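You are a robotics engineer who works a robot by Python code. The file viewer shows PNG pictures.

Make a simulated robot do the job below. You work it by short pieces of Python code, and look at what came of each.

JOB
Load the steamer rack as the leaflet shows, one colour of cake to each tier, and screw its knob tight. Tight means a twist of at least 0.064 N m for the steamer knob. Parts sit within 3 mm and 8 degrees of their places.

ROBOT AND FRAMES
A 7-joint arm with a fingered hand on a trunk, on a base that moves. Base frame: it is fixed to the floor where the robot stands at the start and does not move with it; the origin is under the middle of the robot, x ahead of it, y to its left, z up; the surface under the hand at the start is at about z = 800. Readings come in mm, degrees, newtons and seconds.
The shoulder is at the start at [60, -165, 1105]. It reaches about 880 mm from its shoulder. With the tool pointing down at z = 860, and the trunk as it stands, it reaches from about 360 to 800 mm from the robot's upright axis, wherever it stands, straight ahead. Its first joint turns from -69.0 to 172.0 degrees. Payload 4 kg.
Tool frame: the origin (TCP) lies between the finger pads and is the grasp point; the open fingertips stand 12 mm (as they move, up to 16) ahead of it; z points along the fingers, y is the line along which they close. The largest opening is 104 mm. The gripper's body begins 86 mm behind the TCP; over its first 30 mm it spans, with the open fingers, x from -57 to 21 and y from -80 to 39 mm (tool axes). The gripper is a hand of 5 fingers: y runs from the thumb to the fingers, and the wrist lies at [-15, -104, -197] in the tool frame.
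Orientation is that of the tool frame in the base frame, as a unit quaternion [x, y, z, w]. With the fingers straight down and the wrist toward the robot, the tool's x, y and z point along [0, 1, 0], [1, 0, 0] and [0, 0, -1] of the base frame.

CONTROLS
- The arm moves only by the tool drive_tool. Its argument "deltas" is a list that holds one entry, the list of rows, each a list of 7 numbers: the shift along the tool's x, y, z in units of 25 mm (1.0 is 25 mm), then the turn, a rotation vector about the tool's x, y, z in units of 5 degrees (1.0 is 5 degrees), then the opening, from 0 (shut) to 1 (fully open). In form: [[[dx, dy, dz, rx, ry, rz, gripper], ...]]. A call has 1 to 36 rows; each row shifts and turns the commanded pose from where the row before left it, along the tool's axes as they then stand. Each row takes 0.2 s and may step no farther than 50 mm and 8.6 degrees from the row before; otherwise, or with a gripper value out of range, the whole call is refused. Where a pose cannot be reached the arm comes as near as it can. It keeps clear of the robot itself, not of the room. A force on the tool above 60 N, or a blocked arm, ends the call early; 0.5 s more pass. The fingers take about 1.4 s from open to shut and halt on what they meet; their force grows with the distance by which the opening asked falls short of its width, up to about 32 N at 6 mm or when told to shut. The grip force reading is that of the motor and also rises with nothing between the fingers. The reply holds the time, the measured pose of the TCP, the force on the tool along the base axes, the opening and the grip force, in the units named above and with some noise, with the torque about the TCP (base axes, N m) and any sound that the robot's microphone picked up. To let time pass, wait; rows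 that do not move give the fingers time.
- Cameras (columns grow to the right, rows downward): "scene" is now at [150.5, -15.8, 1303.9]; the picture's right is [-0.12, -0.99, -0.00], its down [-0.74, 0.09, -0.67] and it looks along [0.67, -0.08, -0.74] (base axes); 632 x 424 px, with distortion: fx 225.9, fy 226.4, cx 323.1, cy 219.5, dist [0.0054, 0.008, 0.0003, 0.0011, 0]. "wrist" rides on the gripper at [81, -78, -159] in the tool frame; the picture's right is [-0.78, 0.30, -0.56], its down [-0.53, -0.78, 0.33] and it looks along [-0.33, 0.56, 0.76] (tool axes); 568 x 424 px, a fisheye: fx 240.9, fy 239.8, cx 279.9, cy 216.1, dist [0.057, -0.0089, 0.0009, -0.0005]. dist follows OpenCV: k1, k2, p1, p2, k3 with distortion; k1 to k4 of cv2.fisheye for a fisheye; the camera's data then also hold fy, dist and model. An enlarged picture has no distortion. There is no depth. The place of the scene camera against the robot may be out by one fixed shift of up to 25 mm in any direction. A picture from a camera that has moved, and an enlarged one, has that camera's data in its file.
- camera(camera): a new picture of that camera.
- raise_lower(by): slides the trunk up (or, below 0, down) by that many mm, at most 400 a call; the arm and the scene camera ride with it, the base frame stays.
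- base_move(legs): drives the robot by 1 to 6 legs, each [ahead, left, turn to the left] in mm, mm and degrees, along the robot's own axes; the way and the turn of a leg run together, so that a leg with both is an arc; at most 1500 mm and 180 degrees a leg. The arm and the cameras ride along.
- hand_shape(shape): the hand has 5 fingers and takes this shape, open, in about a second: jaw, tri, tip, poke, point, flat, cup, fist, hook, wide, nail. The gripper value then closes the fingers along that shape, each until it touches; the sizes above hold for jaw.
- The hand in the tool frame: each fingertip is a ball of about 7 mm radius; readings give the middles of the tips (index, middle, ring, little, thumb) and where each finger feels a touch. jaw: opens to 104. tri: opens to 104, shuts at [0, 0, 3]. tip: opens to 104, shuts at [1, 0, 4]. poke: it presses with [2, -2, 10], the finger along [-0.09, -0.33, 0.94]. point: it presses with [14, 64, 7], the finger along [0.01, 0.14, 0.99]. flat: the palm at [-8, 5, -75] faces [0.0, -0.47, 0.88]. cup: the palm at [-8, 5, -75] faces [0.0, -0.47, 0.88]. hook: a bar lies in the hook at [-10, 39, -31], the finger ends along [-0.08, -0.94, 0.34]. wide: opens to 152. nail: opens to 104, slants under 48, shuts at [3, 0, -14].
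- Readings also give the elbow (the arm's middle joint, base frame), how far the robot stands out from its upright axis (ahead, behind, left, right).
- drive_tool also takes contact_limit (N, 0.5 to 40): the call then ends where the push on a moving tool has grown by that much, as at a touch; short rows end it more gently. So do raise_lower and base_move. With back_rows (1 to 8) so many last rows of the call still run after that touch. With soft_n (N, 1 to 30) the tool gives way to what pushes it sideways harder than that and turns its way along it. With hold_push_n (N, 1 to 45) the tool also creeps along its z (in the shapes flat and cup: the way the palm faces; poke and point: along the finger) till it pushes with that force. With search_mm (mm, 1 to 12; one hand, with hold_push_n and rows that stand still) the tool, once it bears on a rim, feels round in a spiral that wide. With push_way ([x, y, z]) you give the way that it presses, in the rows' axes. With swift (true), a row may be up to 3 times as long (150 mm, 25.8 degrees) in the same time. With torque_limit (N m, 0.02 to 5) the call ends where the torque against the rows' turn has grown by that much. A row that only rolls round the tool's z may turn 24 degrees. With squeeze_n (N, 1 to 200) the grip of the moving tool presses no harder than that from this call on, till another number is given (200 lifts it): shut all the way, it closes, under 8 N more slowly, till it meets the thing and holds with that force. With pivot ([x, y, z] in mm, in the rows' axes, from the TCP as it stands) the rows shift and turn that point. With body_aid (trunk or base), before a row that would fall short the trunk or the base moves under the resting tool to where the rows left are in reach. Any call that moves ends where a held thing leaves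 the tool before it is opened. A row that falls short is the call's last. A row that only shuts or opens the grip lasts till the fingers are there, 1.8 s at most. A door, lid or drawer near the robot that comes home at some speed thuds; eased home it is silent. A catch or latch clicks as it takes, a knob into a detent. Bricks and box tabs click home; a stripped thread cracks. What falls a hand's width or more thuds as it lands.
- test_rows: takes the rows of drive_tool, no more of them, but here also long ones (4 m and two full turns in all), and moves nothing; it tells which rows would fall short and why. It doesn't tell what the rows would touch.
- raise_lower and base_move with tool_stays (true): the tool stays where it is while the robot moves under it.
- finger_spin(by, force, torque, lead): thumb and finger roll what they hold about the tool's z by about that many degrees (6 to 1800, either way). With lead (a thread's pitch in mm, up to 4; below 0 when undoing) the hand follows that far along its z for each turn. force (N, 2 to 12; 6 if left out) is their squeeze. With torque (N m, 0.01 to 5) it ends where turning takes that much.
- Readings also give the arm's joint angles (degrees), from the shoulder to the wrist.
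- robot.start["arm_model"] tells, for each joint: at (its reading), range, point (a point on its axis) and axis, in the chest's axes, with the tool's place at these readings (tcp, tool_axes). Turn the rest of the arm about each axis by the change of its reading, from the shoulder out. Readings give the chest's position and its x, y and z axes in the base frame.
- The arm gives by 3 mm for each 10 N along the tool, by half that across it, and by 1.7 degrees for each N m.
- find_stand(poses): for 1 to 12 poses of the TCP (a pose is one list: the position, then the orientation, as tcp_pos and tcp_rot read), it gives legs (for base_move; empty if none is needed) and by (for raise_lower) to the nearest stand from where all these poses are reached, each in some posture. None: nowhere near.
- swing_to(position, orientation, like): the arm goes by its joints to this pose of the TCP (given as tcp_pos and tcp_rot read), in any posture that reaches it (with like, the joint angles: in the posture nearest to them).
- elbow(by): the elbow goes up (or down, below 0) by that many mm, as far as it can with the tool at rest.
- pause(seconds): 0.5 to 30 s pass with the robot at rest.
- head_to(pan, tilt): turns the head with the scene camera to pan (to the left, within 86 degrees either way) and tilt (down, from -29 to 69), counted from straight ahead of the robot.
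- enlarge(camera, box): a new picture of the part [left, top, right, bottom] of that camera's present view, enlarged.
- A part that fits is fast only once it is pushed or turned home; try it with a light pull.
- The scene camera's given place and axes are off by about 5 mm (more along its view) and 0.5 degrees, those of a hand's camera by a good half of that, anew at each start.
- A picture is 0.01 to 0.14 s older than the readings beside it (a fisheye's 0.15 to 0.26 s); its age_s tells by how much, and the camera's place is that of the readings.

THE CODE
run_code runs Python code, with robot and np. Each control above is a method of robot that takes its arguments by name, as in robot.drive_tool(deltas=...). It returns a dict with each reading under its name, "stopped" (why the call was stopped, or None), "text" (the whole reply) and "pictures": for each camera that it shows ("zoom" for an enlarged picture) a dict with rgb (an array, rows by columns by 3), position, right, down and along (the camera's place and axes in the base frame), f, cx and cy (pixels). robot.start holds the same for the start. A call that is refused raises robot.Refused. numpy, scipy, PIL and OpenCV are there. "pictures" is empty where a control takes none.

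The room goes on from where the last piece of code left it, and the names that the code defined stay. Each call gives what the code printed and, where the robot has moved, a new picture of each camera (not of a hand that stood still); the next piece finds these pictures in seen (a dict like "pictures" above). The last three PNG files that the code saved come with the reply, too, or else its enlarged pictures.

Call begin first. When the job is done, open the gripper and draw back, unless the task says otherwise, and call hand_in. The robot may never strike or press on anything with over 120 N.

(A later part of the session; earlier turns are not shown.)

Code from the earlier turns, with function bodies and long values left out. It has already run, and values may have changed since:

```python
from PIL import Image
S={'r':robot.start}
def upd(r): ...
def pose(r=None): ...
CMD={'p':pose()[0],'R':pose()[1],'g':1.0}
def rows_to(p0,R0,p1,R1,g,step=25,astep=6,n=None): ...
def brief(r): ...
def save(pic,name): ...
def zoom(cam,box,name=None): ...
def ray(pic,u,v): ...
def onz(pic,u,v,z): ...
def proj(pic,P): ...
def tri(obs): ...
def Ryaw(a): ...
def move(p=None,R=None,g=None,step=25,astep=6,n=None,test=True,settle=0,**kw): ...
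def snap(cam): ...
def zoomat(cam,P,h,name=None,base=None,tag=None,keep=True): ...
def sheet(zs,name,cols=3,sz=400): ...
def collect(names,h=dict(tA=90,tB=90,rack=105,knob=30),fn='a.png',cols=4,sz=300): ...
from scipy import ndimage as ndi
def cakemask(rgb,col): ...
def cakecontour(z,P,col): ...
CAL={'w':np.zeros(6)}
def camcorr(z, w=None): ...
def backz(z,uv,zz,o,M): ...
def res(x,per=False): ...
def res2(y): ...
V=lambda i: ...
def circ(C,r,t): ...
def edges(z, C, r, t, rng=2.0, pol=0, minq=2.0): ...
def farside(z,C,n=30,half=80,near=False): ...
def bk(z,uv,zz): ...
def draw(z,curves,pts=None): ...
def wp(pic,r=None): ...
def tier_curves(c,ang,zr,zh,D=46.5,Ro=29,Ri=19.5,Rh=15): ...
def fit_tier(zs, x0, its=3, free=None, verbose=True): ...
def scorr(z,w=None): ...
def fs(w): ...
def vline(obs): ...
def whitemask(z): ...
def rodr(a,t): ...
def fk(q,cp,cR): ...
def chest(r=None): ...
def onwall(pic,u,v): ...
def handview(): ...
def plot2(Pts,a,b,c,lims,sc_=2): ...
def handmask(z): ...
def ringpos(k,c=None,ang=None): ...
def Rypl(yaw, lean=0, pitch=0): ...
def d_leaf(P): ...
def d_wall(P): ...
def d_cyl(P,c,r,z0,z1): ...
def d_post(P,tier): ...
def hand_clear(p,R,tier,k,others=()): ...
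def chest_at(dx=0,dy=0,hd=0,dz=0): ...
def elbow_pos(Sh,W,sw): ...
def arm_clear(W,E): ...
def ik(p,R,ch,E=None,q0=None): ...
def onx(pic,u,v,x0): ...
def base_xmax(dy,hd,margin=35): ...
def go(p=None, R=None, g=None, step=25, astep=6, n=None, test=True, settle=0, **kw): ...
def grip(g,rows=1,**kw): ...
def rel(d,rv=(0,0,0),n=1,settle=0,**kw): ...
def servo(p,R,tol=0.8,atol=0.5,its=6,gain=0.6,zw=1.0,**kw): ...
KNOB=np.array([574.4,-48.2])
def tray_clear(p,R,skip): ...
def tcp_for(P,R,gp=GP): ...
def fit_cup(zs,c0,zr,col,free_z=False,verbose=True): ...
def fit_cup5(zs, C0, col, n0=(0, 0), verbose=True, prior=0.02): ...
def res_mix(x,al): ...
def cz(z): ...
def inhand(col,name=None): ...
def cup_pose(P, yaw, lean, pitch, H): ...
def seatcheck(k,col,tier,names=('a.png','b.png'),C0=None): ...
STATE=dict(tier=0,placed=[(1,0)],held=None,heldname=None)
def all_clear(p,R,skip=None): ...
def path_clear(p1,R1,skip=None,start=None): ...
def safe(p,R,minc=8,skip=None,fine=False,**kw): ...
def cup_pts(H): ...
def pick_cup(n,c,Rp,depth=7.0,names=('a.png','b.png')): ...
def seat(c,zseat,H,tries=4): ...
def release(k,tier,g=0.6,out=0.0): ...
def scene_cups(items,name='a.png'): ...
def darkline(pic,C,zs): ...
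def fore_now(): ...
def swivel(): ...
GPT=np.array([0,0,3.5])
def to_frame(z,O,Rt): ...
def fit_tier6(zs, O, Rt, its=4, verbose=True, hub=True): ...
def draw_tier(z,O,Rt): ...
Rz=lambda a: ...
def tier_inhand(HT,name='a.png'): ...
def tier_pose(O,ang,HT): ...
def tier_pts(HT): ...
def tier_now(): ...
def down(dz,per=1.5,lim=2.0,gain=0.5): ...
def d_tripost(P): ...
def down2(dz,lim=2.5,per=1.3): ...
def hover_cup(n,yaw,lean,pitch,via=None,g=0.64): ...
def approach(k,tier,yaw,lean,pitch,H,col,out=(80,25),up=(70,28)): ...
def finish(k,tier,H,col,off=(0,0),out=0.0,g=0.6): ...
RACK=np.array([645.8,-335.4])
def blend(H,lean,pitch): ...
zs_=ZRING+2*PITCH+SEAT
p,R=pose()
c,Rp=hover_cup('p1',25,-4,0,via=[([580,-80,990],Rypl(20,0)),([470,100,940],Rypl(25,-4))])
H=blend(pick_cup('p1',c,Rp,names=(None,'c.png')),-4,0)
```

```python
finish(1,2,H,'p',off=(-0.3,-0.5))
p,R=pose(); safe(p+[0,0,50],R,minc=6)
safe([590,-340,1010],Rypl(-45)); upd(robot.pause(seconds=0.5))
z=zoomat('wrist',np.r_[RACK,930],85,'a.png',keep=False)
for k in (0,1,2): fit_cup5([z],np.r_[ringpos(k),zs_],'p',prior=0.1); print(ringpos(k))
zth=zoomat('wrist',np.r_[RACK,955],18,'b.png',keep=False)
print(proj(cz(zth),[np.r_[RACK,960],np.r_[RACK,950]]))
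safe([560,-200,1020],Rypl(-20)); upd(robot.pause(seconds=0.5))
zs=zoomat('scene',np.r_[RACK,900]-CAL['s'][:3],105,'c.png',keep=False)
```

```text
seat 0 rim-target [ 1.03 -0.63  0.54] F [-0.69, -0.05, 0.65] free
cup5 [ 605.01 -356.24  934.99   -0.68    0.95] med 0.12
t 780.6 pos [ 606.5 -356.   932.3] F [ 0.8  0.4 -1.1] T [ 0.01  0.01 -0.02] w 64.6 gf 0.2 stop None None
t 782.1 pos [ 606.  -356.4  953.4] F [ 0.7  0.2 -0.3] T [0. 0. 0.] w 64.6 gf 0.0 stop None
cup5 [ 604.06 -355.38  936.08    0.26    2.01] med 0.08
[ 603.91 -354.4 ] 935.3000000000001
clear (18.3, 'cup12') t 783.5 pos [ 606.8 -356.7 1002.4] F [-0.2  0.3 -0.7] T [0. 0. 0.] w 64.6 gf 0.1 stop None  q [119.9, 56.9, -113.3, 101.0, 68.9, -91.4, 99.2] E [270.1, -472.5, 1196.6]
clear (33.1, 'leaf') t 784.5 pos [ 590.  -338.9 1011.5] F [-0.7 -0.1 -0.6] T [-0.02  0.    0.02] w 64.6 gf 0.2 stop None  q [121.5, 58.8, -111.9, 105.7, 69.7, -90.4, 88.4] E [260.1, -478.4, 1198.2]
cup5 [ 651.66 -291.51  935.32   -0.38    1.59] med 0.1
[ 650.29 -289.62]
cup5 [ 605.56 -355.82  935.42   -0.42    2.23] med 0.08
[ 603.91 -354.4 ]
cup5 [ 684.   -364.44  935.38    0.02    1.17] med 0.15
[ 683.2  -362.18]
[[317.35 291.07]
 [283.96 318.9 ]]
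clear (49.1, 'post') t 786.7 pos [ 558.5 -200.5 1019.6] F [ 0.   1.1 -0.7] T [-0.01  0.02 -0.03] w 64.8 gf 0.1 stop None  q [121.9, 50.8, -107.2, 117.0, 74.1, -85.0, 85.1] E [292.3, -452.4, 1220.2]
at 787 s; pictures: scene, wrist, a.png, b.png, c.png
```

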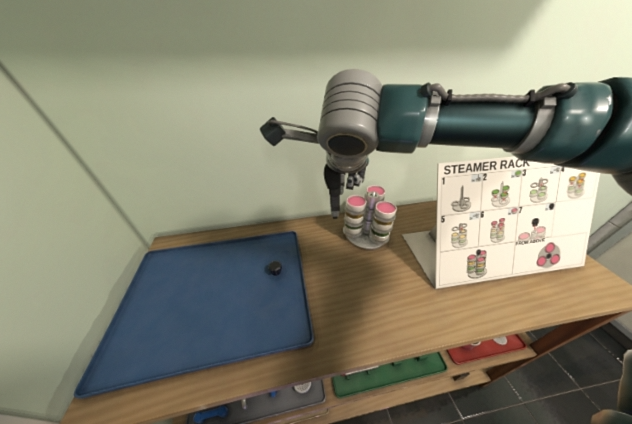

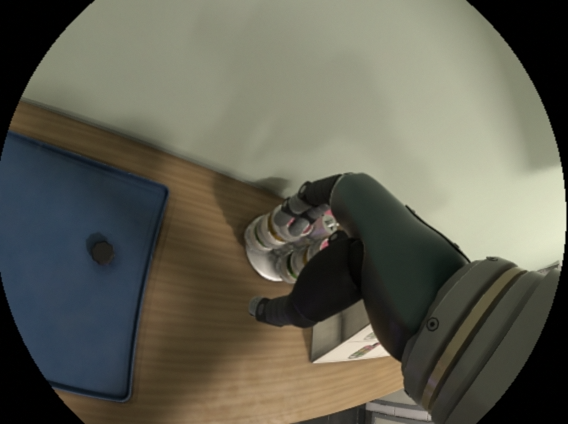

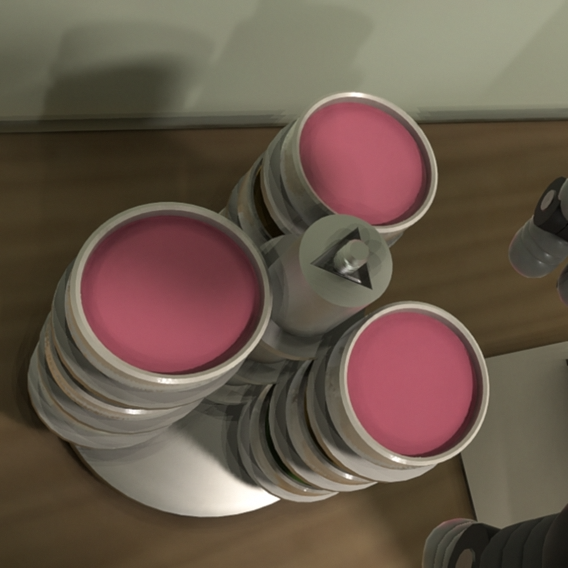

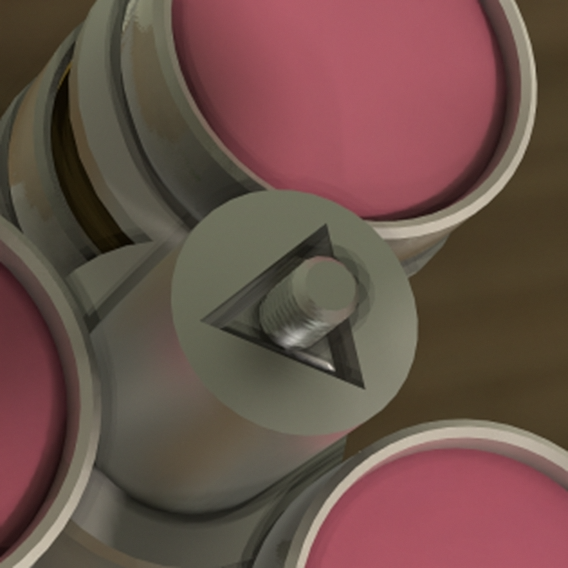

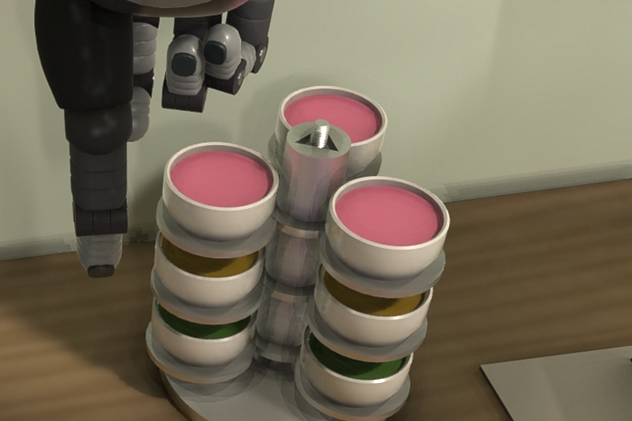

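```python
safe([KNOB[0]+70,KNOB[1]-75,880],Rypl(0),g=0.48); upd(robot.pause(seconds=0.6))
zk1=zoomat('wrist',np.r_[KNOB,825],30,'a.png',keep=False)
zk2=zoomat('scene',np.r_[KNOB,820]-CAL['s'][:3],35,'b.png',keep=False)
v=V(2); ss=np.arange(950,959,0.05); d=np.array(v['position'][:2])-[645.3,-335.2]; d/=np.linalg.norm(d)
q=proj(v,np.c_[np.tile(np.array([645.3,-335.2])+d*3.8,(len(ss),1)),ss]); pr=ndi.map_coordinates(v['rgb'].mean(2).astype(float),[q[:,1],q[:,0]],order=1)
pr-=ndi.gaussian_filter1d(pr,20); Ps_=np.arange(0.7,2.2,0.01); amp=[abs(np.sum(pr*np.exp(2j*np.pi*ss/P_))) for P_ in Ps_]; print('pitch',Ps_[np.argmax(amp)])
Image.fromarray(v['rgb'][390:490,440:540]).resize((600,600),Image.BICUBIC).save('c.png')
```

```text
clear (58.0, 'table') t 789.2 pos [ 646.2 -120.7  880.8] F [1.2 0.4 0.7] T [-0.01  0.04  0.01] w 49.3 gf 0.0 stop None  q [103.7, 37.5, -112.5, 100.9, 60.9, -59.6, 74.9] E [368.2, -394.4, 1165.0]
pitch 1.2400000000000004
at 790 s; pictures: scene, wrist, a.png, b.png, c.png
```

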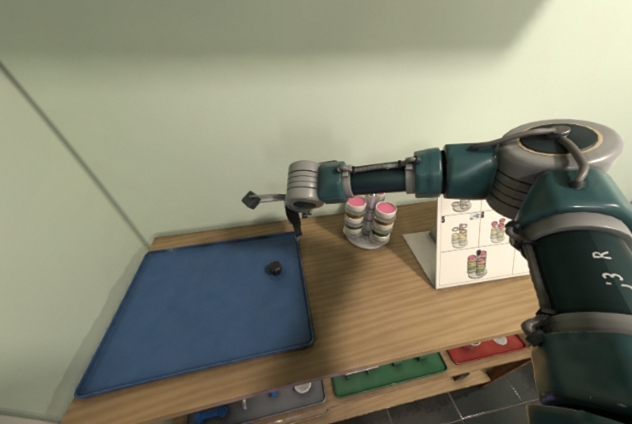

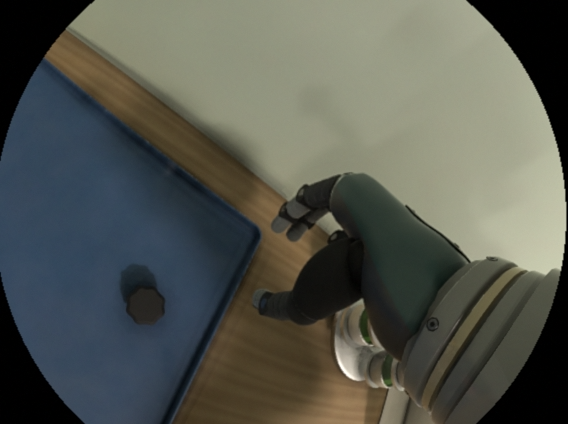

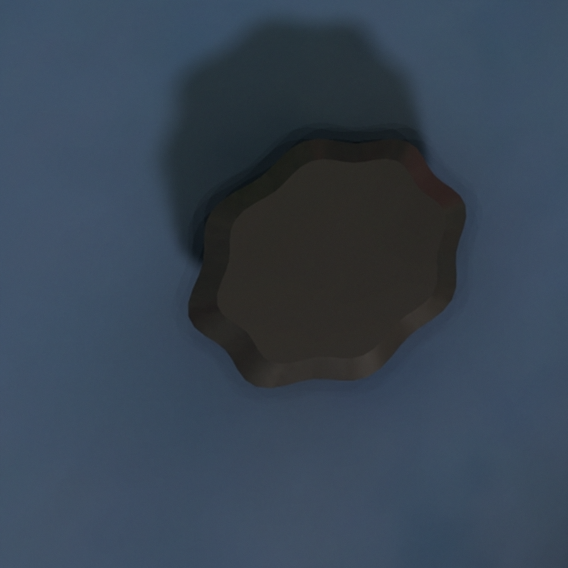

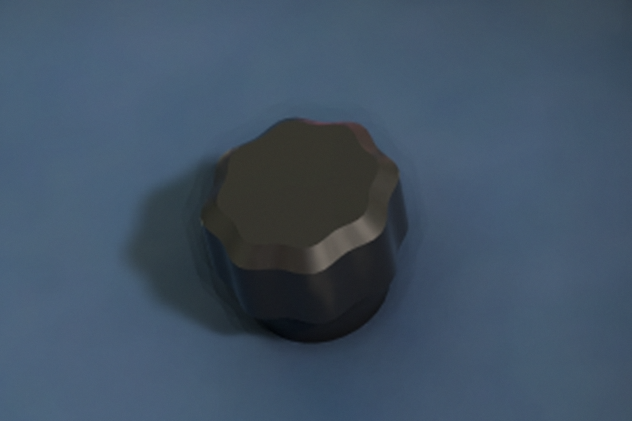

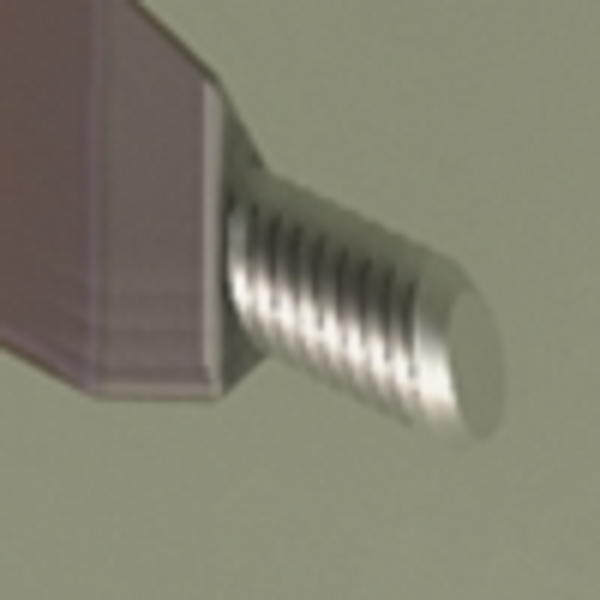

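```python
k1=cz(zk1); k2=cz(zk2)
L=np.array([onz(k1,u,v,831.5) for u,v in [(189,312),(260,386),(368,377),(455,295),(465,210),(411,144),(312,141),(213,213)]])
cK=L.mean(0); print(cK,np.linalg.norm((L-cK)[:,:2],axis=1),np.degrees(np.arctan2(*(L-cK)[:,1::-1].T))%45)
print('top',tri([(k1,330,259),(k2,297,183)]))
t=np.linspace(0,2*np.pi,60)
c2=onz(k2,297,183,834.2)[:2]; print(c2)
im=draw(k2,[circ([*c2,834.2],13,t),circ([*c2,831.5],16,t),circ([*c2,816],16,t),circ([*c2,804.7],12.5,t)]); Image.fromarray(im).save('b.png')
```

```text
[574.43 -49.94 831.5 ] [16.92 16.71 16.71 16.58 16.3  16.58 16.61 16.8 ] [44.74  2.02  0.75  3.83  0.04  0.37 44.79  2.5 ]
top (array([573.7 , -48.71, 835.53]), [0.2, 0.2])
[574.7  -48.39]
at 790 s; pictures: b.png
```

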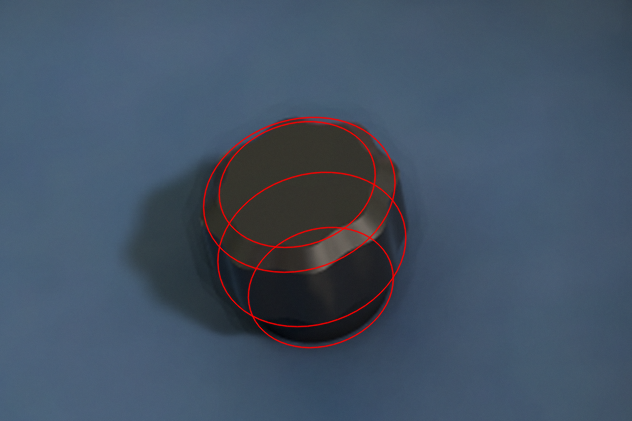

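```python
cK=np.array([574.3,-49.3]); Rp=Rypl(46)
safe(tcp_for(np.r_[cK,862],Rp,GPT),Rp,fine=True,tol=1.2,its=3,skip='knob')
zk=zoomat('wrist',np.r_[cK,825],32,'a.png',keep=False)
def knob_curves(ang=0):
    t=np.linspace(0,2*np.pi,129); f=np.cos(8*(t-np.radians(ang)))
    def lob(r0,a,z): return np.c_[(r0+a*f)*np.cos(t),(r0+a*f)*np.sin(t),np.full(len(t),z)]
    return [lob(13.0,0.6,30.2),lob(15.9,0.7,27.3),lob(15.9,0.7,12),circ([0,0,0],12.5,t)]
def draw_knob(z,O,Rk,gain=2.0):
    zz=to_frame(z,O,Rk); zz['rgb']=np.clip(zz['rgb'].astype(float)*gain,0,255).astype(np.uint8); return draw(zz,knob_curves())
Image.fromarray(draw_knob(zk,np.r_[cK,804.7],Rz(1))).save('a.png')
```

```text
clear (43.5, 'table') t 793.3 pos [574.6 -48.6 864.8] F [ 0.3 -0.7 -0.2] T [ 0.   -0.04  0.03] w 49.3 gf 0.1 stop None (array([ 0.3,  0.7, -0.7]), 0.28, 1) q [102.0, 39.7, -113.1, 107.5, 75.5, -38.8, 30.4] E [362.1, -400.7, 1155.2]
at 793 s; pictures: scene, wrist, a.png
```

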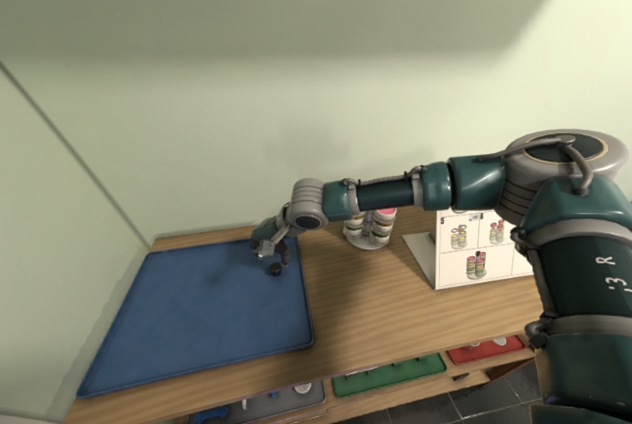

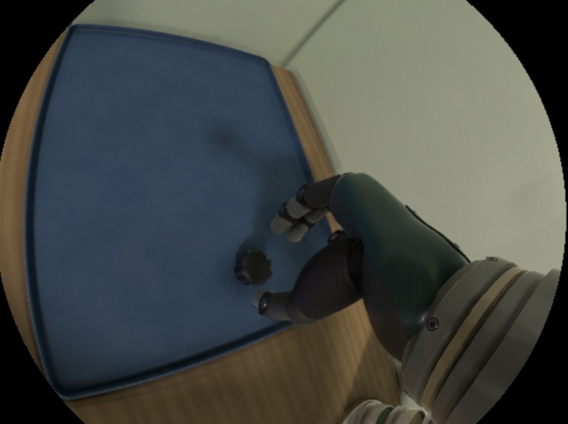

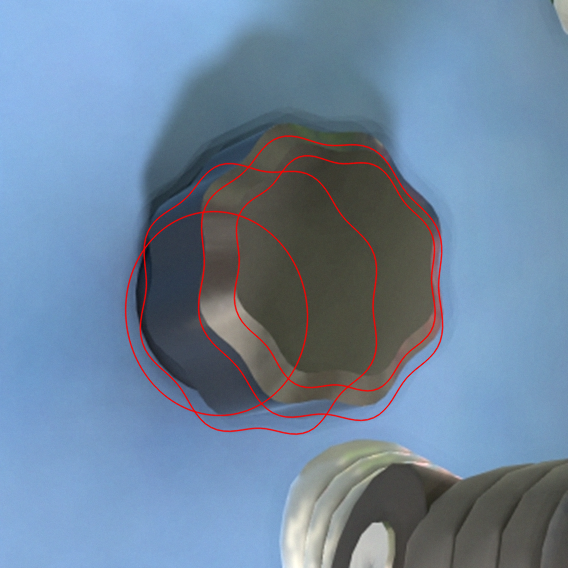

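```python
zk_=cz(zk); q=proj(zk_,[np.r_[cK,835]])[0]; c1=onz(zk_,q[0],q[1]-14,835)[:2]; print(c1)
cK=0.3*cK+0.7*c1
r=servo(tcp_for(np.r_[cK,826],Rp,GPT),Rp,step=5,contact_limit=3,tol=0.7,its=8); print(brief(r),r['err'])
assert not r['stopped']
r=grip(0,3,squeeze_n=6); print(brief(r),r['fingertips'],r.get('touch'))
pg,Rg=pose()
r=rel([0,0,24],n=6); print(brief(r))
r=rel([0,0,50],n=4); print(brief(r))
KNOB0=KNOB; KNOB=None
r=upd(robot.pause(seconds=1)); print(r['mean force'],r.get('touch'))
HK=(np.array([0,-0.5,pg[2]-804.7]),Rg.inv()*Rz(1)); print(HK[0])
p,R=pose(); zk=zoomat('wrist',p+[0,0,-8],32,keep=False)
Image.fromarray(draw_knob(zk,p+R.apply(HK[0]),R*HK[1])).save('a.png')
```

```text
[574.86 -47.83]
t 800.3 pos [574.5 -47.7 829.6] F [ 0.3 -0.1  0.4] T [0.01 0.01 0.01] w 49.3 gf 0.0 stop None (array([-0.19,  0.57,  0.1 ]), 0.12, 4)
t 802.0 pos [574.5 -47.7 829.8] F [ 0.8  0.5 -0.2] T [0.02 0.04 0.01] w 23.1 gf 4.4 stop None [[8.6, 18.2, 4.5], [-9.4, 20.4, 4.6], [-24.6, -7.1, -60.0], [-35.5, -9.0, -66.4], [-1.4, -23.1, 5.0]] [[6.0, 14.0, 3.9], [-6.9, 15.4, 4.2], None, None, [-2.6, -17.3, 3.2]]
t 803.6 pos [575.5 -49.  854.2] F [-0.1  0.  -0.3] T [-0.01 -0.02  0.01] w 22.6 gf 6.1 stop None
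t 804.8 pos [574.4 -48.9 901.6] F [-0.3  0.1 -0.3] T [ 0.01  0.01 -0.02] w 22.6 gf 6.6 stop None
[-0.05, 0.14, -0.25] [[6.4, 13.5, 3.9], [-7.4, 15.1, 4.1], None, None, [-1.6, -17.2, 4.2]]
[ 0.  -0.5 25.1]
at 806 s; pictures: scene, wrist, a.png
```

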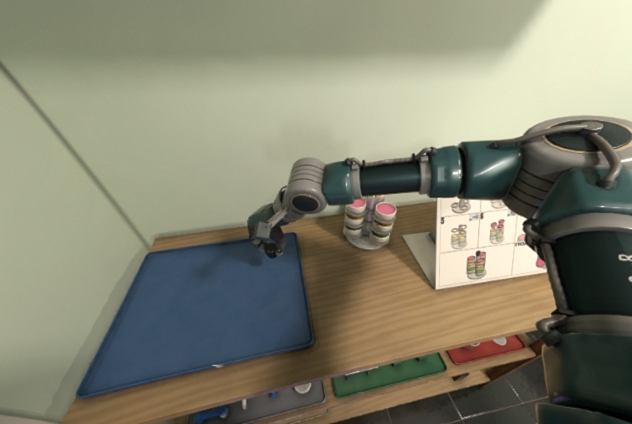

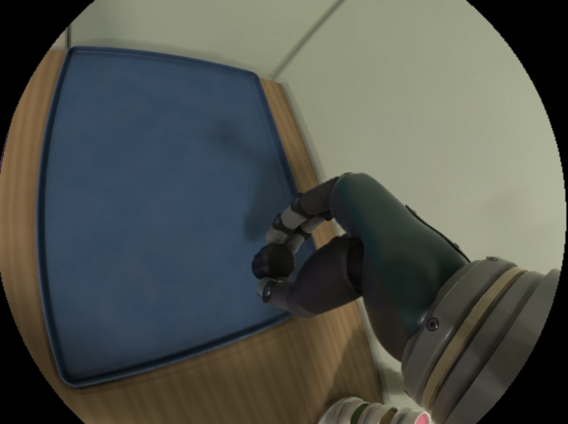

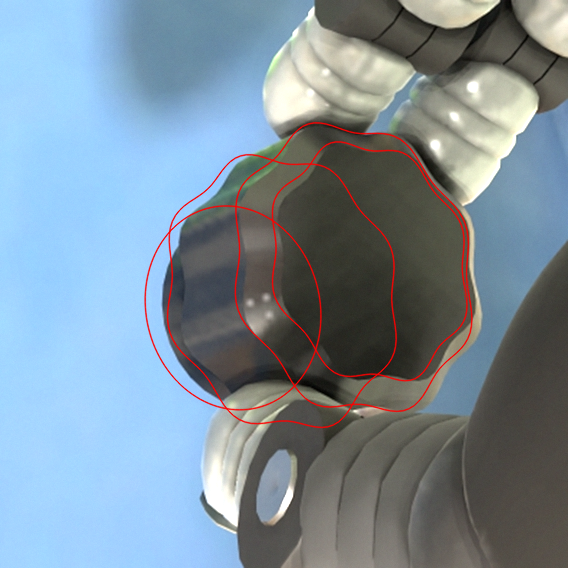

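```python
HK=(np.array([-0.9,-0.3,25.1]),HK[1]); STATE['held']=HK[0]+HK[1].apply(circ([0,0,0],12.5,np.linspace(0,6.28,12)))
def knob_pose(B,yaw): R=Ryaw(yaw); return np.array(B,float)-R.apply(HK[0]),R
safe(*knob_pose([600,-180,1000],10))
KV=[]
for yaw in (-20,68):
    safe(*knob_pose(np.r_[RACK,985],yaw),fine=True,its=2,tol=1.2); print(fore_now())
    p,R=pose(); zs=zoomat('scene',np.r_[RACK,982]-CAL['s'][:3],48,keep=False); KV.append(zs)
sheet([draw_knob(z,z['tcp'][0]+z['tcp'][1].apply(HK[0]),z['tcp'][1]*HK[1],1.3) for z in KV],'a.png',2,632)
sheet(KV,'b.png',2,632)
for z in KV: print(proj(cz(z),[np.r_[RACK,960.1],z['tcp'][0]+z['tcp'][1].apply(HK[0])]),z['f'])
```

```text
clear (69.9, 'table') t 807.9 pos [ 600.9 -177.5 1027.2] F [ 0.2 -0.3 -0.8] T [ 0.01  0.01 -0.02] w 22.6 gf 6.1 stop None  q [122.6, 50.6, -110.4, 107.3, 83.4, -63.6, 49.4] E [290.2, -447.8, 1221.9]
clear (25.4, 'post') t 811.5 pos [ 646.9 -334.8 1009.1] F [-0.2  0.8 -0.2] T [ 0.02 -0.05  0.01] w 22.6 gf 6.0 stop None (array([ 0.51, -0.14, -1.  ]), 0.23, 1) q [123.1, 57.0, -117.4, 95.7, 75.6, -68.8, 60.3] E [265.8, -473.0, 1207.0]
142.0
clear (25.2, 'post') t 817.7 pos [ 644.3 -335.  1010.6] F [-0.5 -0.2 -0.2] T [ 0.02  0.   -0.03] w 22.6 gf 5.8 stop None (array([-0.78, -0.22,  0.5 ]), 0.12, 2) q [106.1, 54.1, -98.0, 63.2, 127.7, -79.2, -59.9] E [299.8, -460.4, 1162.5]
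88.9
[[290.93 312.74]
 [305.9  226.82]] 2512.3
[[292.03 317.25]
 [310.92 228.03]] 2512.3
at 818 s; pictures: scene, wrist, a.png, b.png
```

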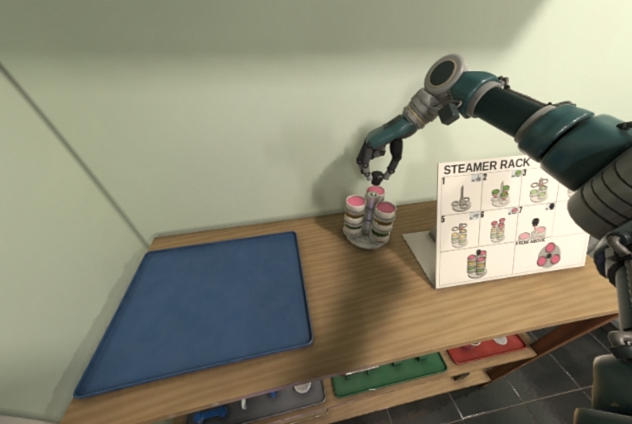

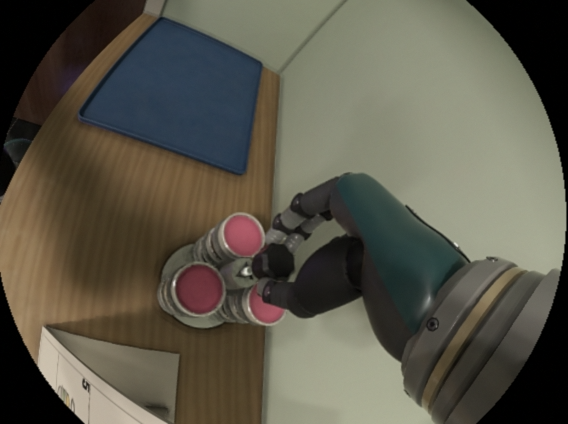

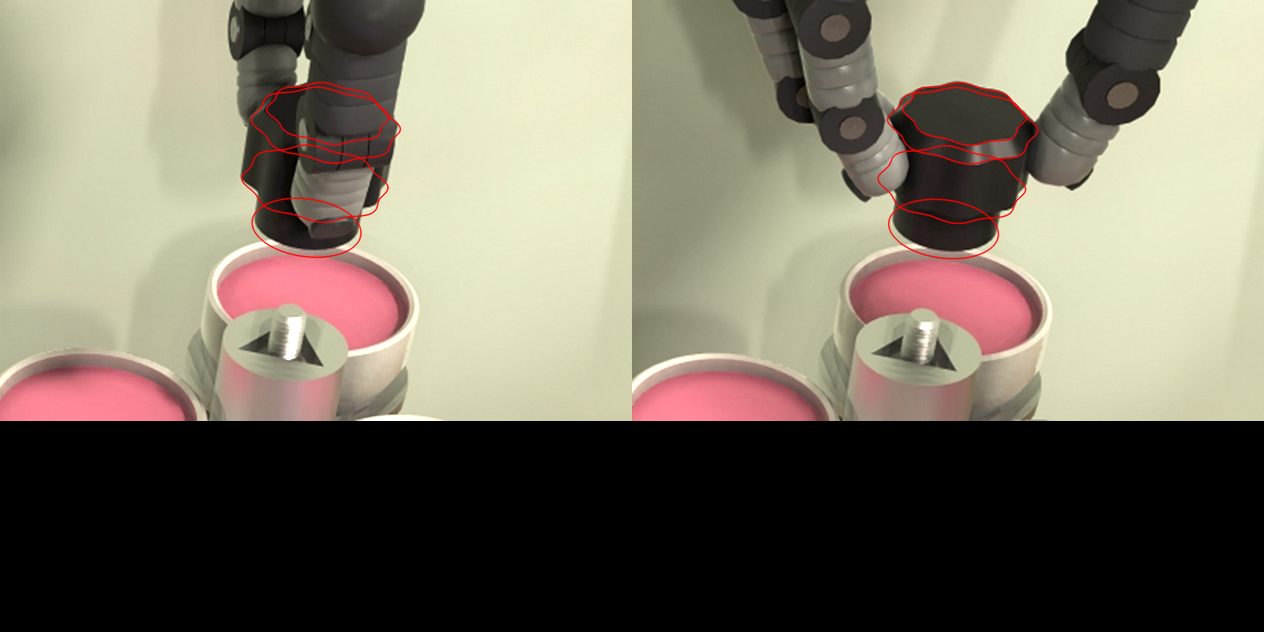

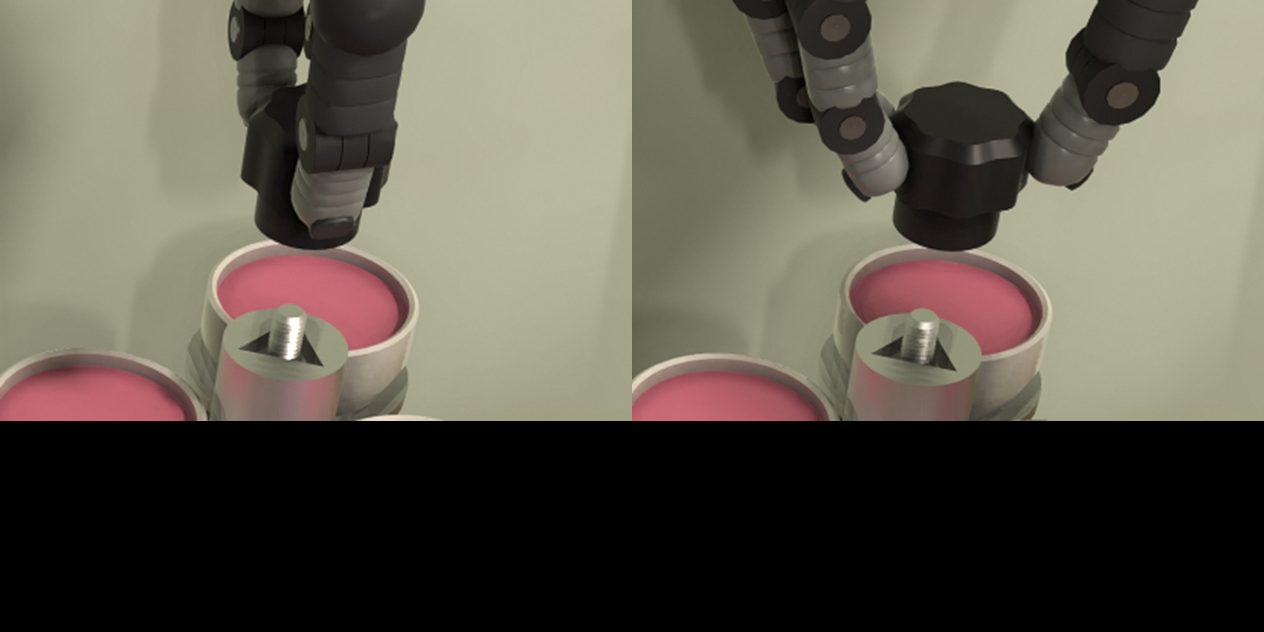

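```python
HK=(np.array([-0.9,-0.5,23.4]),HK[1])
def knob_curves(ang=0):
    t=np.linspace(0,2*np.pi,129); f=np.cos(8*(t-np.radians(ang)))
    def lob(r0,a,z): return np.c_[(r0+a*f)*np.cos(t),(r0+a*f)*np.sin(t),np.full(len(t),z)]
    return [lob(13.0,0.6,28.5),lob(15.9,0.7,25.6),circ([0,0,0],12,t)]
def knob_now():
    p,R=pose(); B=p+R.apply(HK[0]); return np.r_[B[:2]-RACK,B[2]]
def knob_views(name='a.png',model=True):
    p,R=pose(); t=np.linspace(0,2*np.pi,60)
    zs=zoomat('scene',np.r_[RACK,966]-CAL['s'][:3],36,keep=False); zw=zoomat('wrist',np.r_[RACK,966],36,keep=False); ims=[]
    for z in (zs,zw):
        zz=cz(z); zz['rgb']=np.clip(zz['rgb'].astype(float)*1.3,0,255).astype(np.uint8)
        cs=[circ(np.r_[RACK,951.9],14.8,t)]+[p+R.apply(HK[0])+(R*HK[1]).apply(c_) for c_ in knob_curves()]
        ims.append(draw(zz,cs if model else []))
    sheet(ims,name,2,600); return zs,zw
zw=zoomat('wrist',np.r_[RACK,966],36,'b.png',keep=False); print(proj(cz(zw),[np.r_[RACK,960.1]]))
r=servo(*knob_pose(np.r_[RACK,964],68),step=5,contact_limit=2.5,zw=0.2,tol=0.6); print(brief(r),knob_now())
zs,zw2=knob_views()
```

```text
[[280.39 297.33]]
t 821.5 pos [ 645.1 -335.1  988.7] F [-0.4 -0.6  0.1] T [ 0.03 -0.02 -0.01] w 22.6 gf 6.0 stop None [ -0.01  -0.51 965.3 ]
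at 822 s; pictures: scene, wrist, b.png, a.png
```

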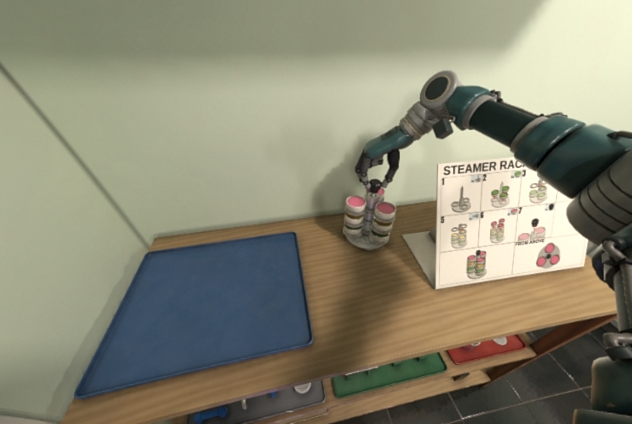

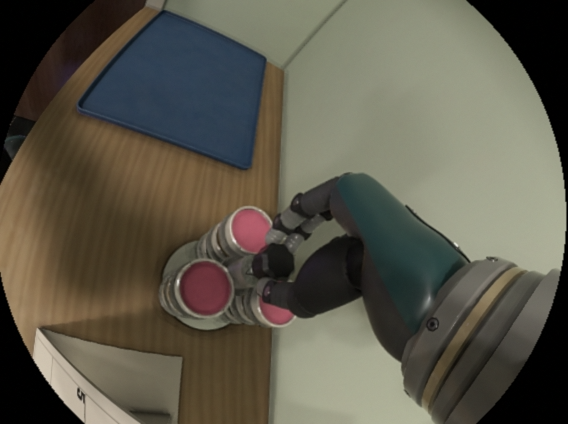

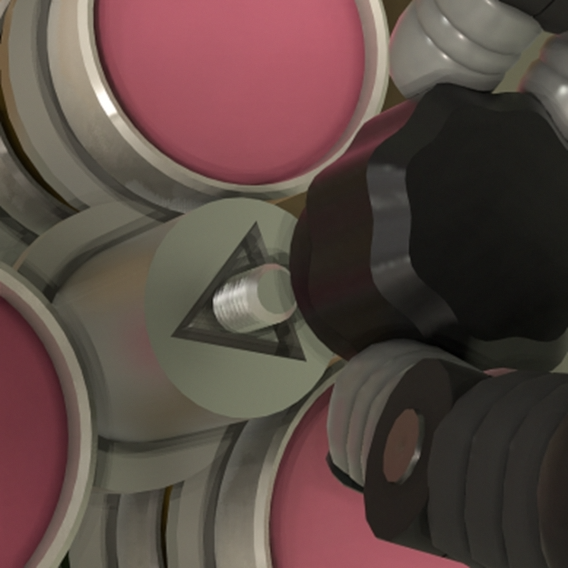

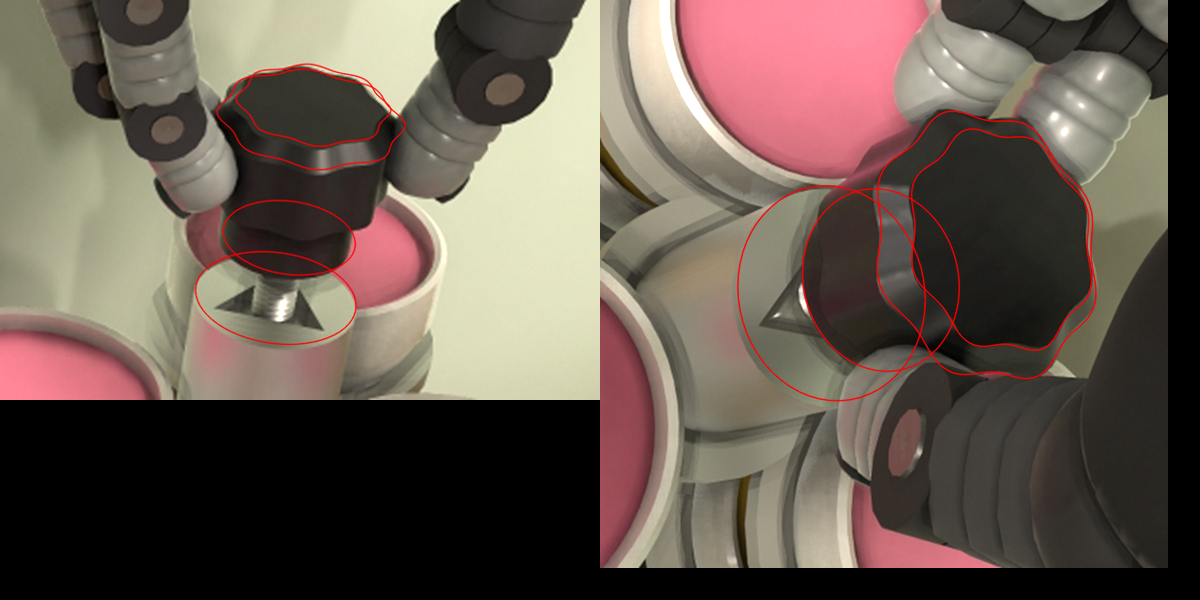

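```python
e=knob_now(); r=rel([-0.3*e[0],-0.3*e[1],-10],n=16,contact_limit=1.8); print(brief(r))
r=upd(robot.pause(seconds=1)); print(knob_now(),r['mean force'],r['torque'])
zs,zw2=knob_views()
```

```text
t 825.1 pos [ 644.6 -333.8  979.9] F [-3.   0.  -0.6] T [0.03 0.02 0.05] w 22.6 gf 6.2 stop stopped in row 15: the force on the tool changed by as much as was asked; the commanded pose now lies on the row's line, as far along as the tool got
[ -0.51   0.79 956.5 ] [-2.59, -0.02, -0.86] [0.02, 0.01, 0.02]
at 826 s; pictures: scene, wrist, a.png
```

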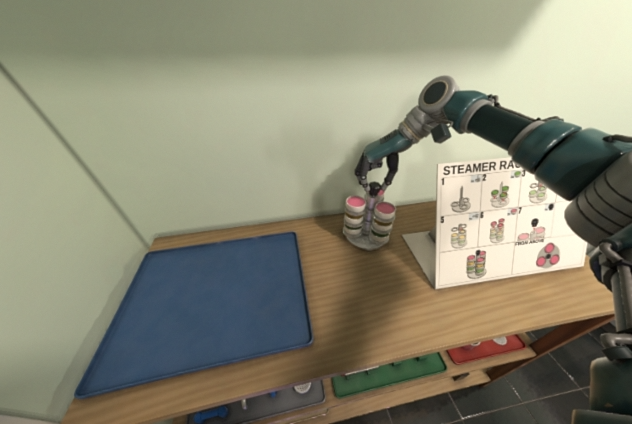

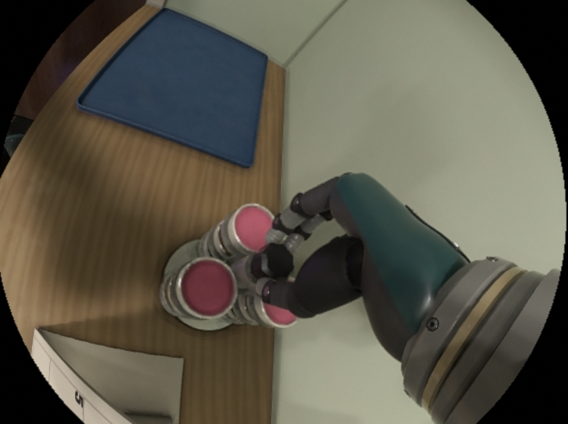

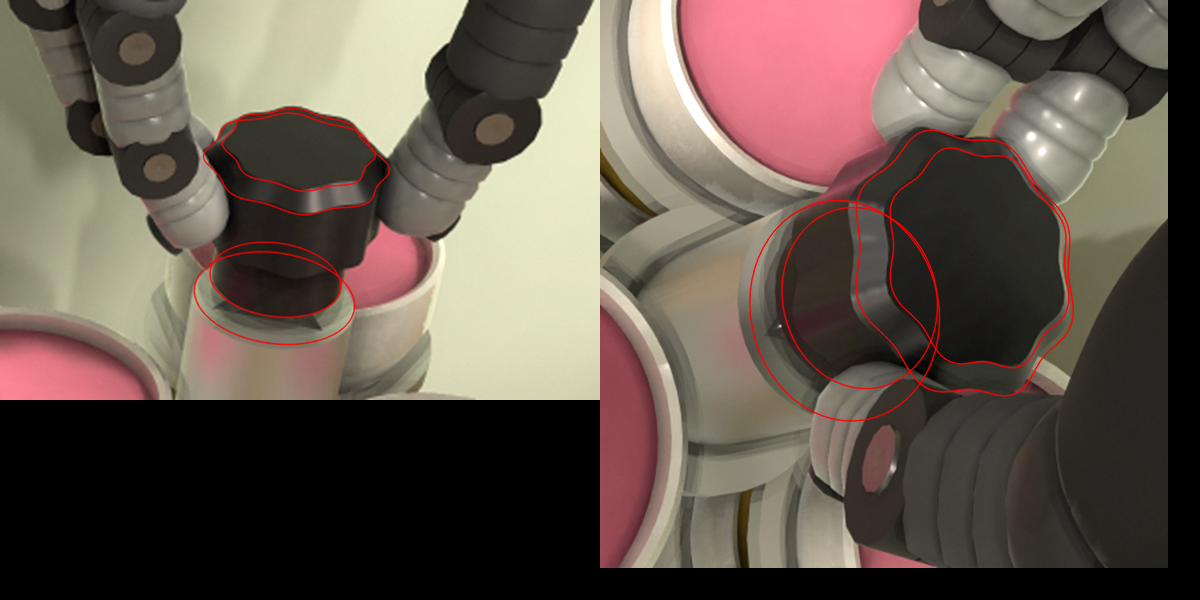

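```python
for i in range(4):
    f=np.array(S['r']['mean force'])
    if np.linalg.norm(f[:2])>0.9:
        r=rel(np.r_[np.clip(f[:2]*0.35,-1,1),0],n=2); r=upd(robot.pause(seconds=1)); print('side',knob_now(),r['mean force'])
    f=np.array(S['r']['mean force'])
    if f[2]>1.0: break
    r=rel([0,0,-1.5],n=4,contact_limit=2.0); st=r['stopped']; r=upd(robot.pause(seconds=1)); print('down',knob_now(),r['mean force'],bool(st))
zs,zw2=knob_views()
print(r['text'])
```

```text
side [ -1.01   0.79 957.2 ] [0.63, -0.31, -0.49]
down [ -0.71   0.79 956.9 ] [-0.51, -0.23, 1.19] False
t: 829.8
tcp_pos: [644.4, -333.8, 980.3]
tcp_rot: [0.191, 0.982, 0.0, 0.001]
ft_force: [-0.3, -0.5, 2.4]
mean force: [-0.51, -0.23, 1.19]
torque: [0.03, -0.01, -0.05]
grip_width: 22.7
grasp_force: 5.9
shape: tri
fingertips: [[9.2, 17.0, 3.9], [-8.9, 19.2, 4.0], [-25.5, -4.4, -65.8], [-37.1, -5.5, -70.1], [0.5, -22.8, 4.2]]
touch: [[6.1, 12.9, 4.3], [-7.5, 14.4, 3.8], -, -, [-0.7, -18.1, 3.5]]
joint angles: [103.4, 55.1, -99.3, 65.0, 128.0, -75.5, -61.3]
elbow: [298.1, -466.0, 1148.2]
trunk travel left (down, up): [-600.0, 310.0]
robot x, y, heading: [31.2, -32.4, -0.1]
stands out: [678.0, 240.0, 240.0, 504.0]
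chest position: [35.0, -37.0, 1104.4]
chest axes: [[1.0, -0.0016, -0.0025], [0.0017, 1.0, 0.0035], [0.0025, -0.0035, 1.0]]
head pan, tilt: [-15.0, 42.0]
at 830 s; pictures: scene, wrist, a.png
```

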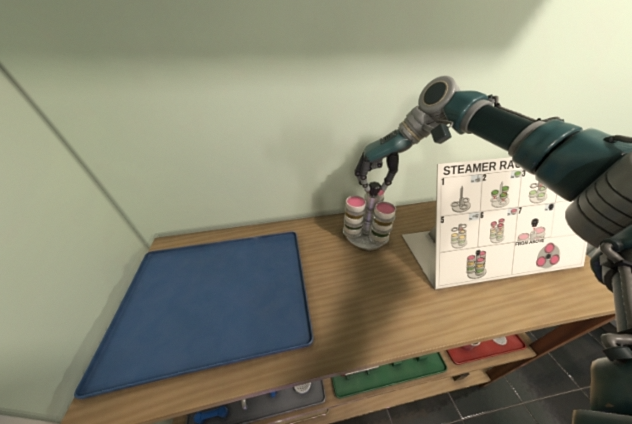

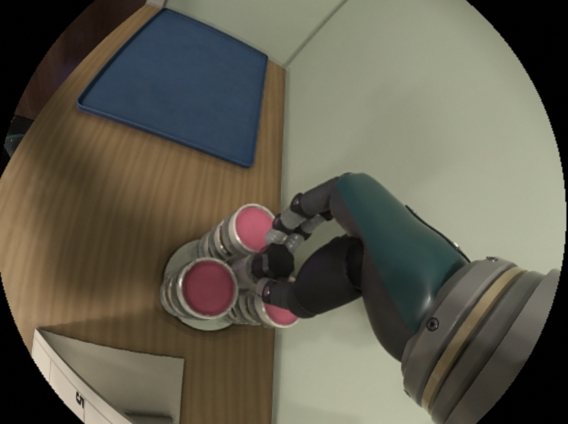

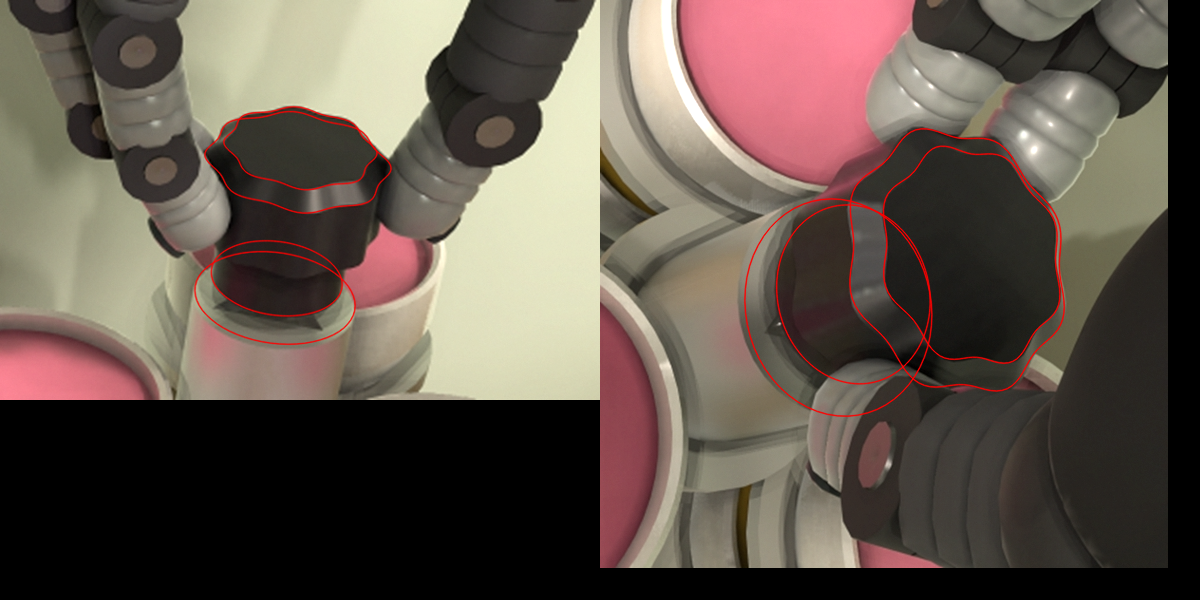

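```python
def yaw_now():
    v=pose()[1].apply([0,1,0]); return np.degrees(np.arctan2(v[1],v[0]))
def meanT(n=6):
    T=[];F=[]
    for i in range(n):
        r=upd(robot.pause(seconds=0.5)); T.append(r['torque']); F.append(r['mean force'])
    return np.mean(T,0),np.mean(F,0)
def turn(a,per=3.0,**kw):
    n=int(round(abs(a)/per)); rows=[[0,0,0,0,0,float(a/n/5),float(CMD['g'])]]*n
    t=robot.test_rows(deltas=[rows])['text']; assert t.startswith('every row'),t
    r=upd(robot.drive_tool(deltas=[rows],pivot=[float(HK[0][0]),float(HK[0][1]),0.0],**kw)); txt=r['text']
    print('yaw %.1f'%yaw_now(),knob_now(),brief(r),[l for l in txt.split('\n') if 'sound' in l or 'heard' in l]); return r
for i in range(2):
    r=turn(24,hold_push_n=2,torque_limit=0.12)
    r2=upd(robot.pause(seconds=0.8)); print('  F',r2['mean force'],r2['torque'],fore_now())
    if r['stopped']: break
    f=np.array(r2['mean force'])
    if np.linalg.norm(f[:2])>1.2: rel(np.r_[np.clip(f[:2]*0.3,-1,1),0],n=2)
print(r['text'])
zs,zw2=knob_views()
```

```text
yaw 43.8 [ -0.55   1.5  955.  ] t 832.0 pos [ 645.1 -333.   978.4] F [ 0.3 -0.4  2.5] T [-0.02  0.03  0.01] w 22.8 gf 6.1 stop None []
  F [0.78, -0.46, 2.3] [0.01, -0.03, -0.02] 66.6
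yaw 19.8 [ -0.74   1.54 954.8 ] t 834.9 pos [ 645.3 -332.9  978.2] F [ 2.1 -0.9  1.3] T [-0.02 -0.01  0.04] w 23.0 gf 6.2 stop None []
  F [2.33, -1.16, 1.49] [0.01, -0.07, 0.01] 83.0
t: 834.9
tcp_pos: [645.3, -332.9, 978.2]
tcp_rot: [0.575, 0.818, 0.0, -0.002]
ft_force: [2.1, -0.9, 1.3]
torque: [-0.02, -0.01, 0.04]
grip_width: 23.0
grasp_force: 6.2
shape: tri
fingertips: [[9.2, 17.0, 3.9], [-9.4, 19.4, 3.7], [-25.5, -4.4, -65.8], [-37.1, -5.5, -70.1], [0.5, -23.5, 4.6]]
touch: [[6.3, 13.1, 4.4], [-7.7, 14.5, 3.8], -, -, [-1.3, -16.9, 2.9]]
joint angles: [111.8, 63.7, -107.2, 89.6, 95.9, -55.7, 5.8]
elbow: [249.5, -491.7, 1161.1]
joints allow a turn about the tool's z of: [170.0, -100.0]
trunk travel left (down, up): [-600.0, 310.0]
robot x, y, heading: [31.2, -32.4, -0.1]
stands out: [673.0, 240.0, 240.0, 534.0]
chest position: [35.3, -37.1, 1104.4]
chest axes: [[1.0, -0.0016, -0.0027], [0.0016, 1.0, 0.0036], [0.0027, -0.0036, 1.0]]
head pan, tilt: [-15.0, 42.0]
at 836 s; pictures: scene, wrist, a.png
```

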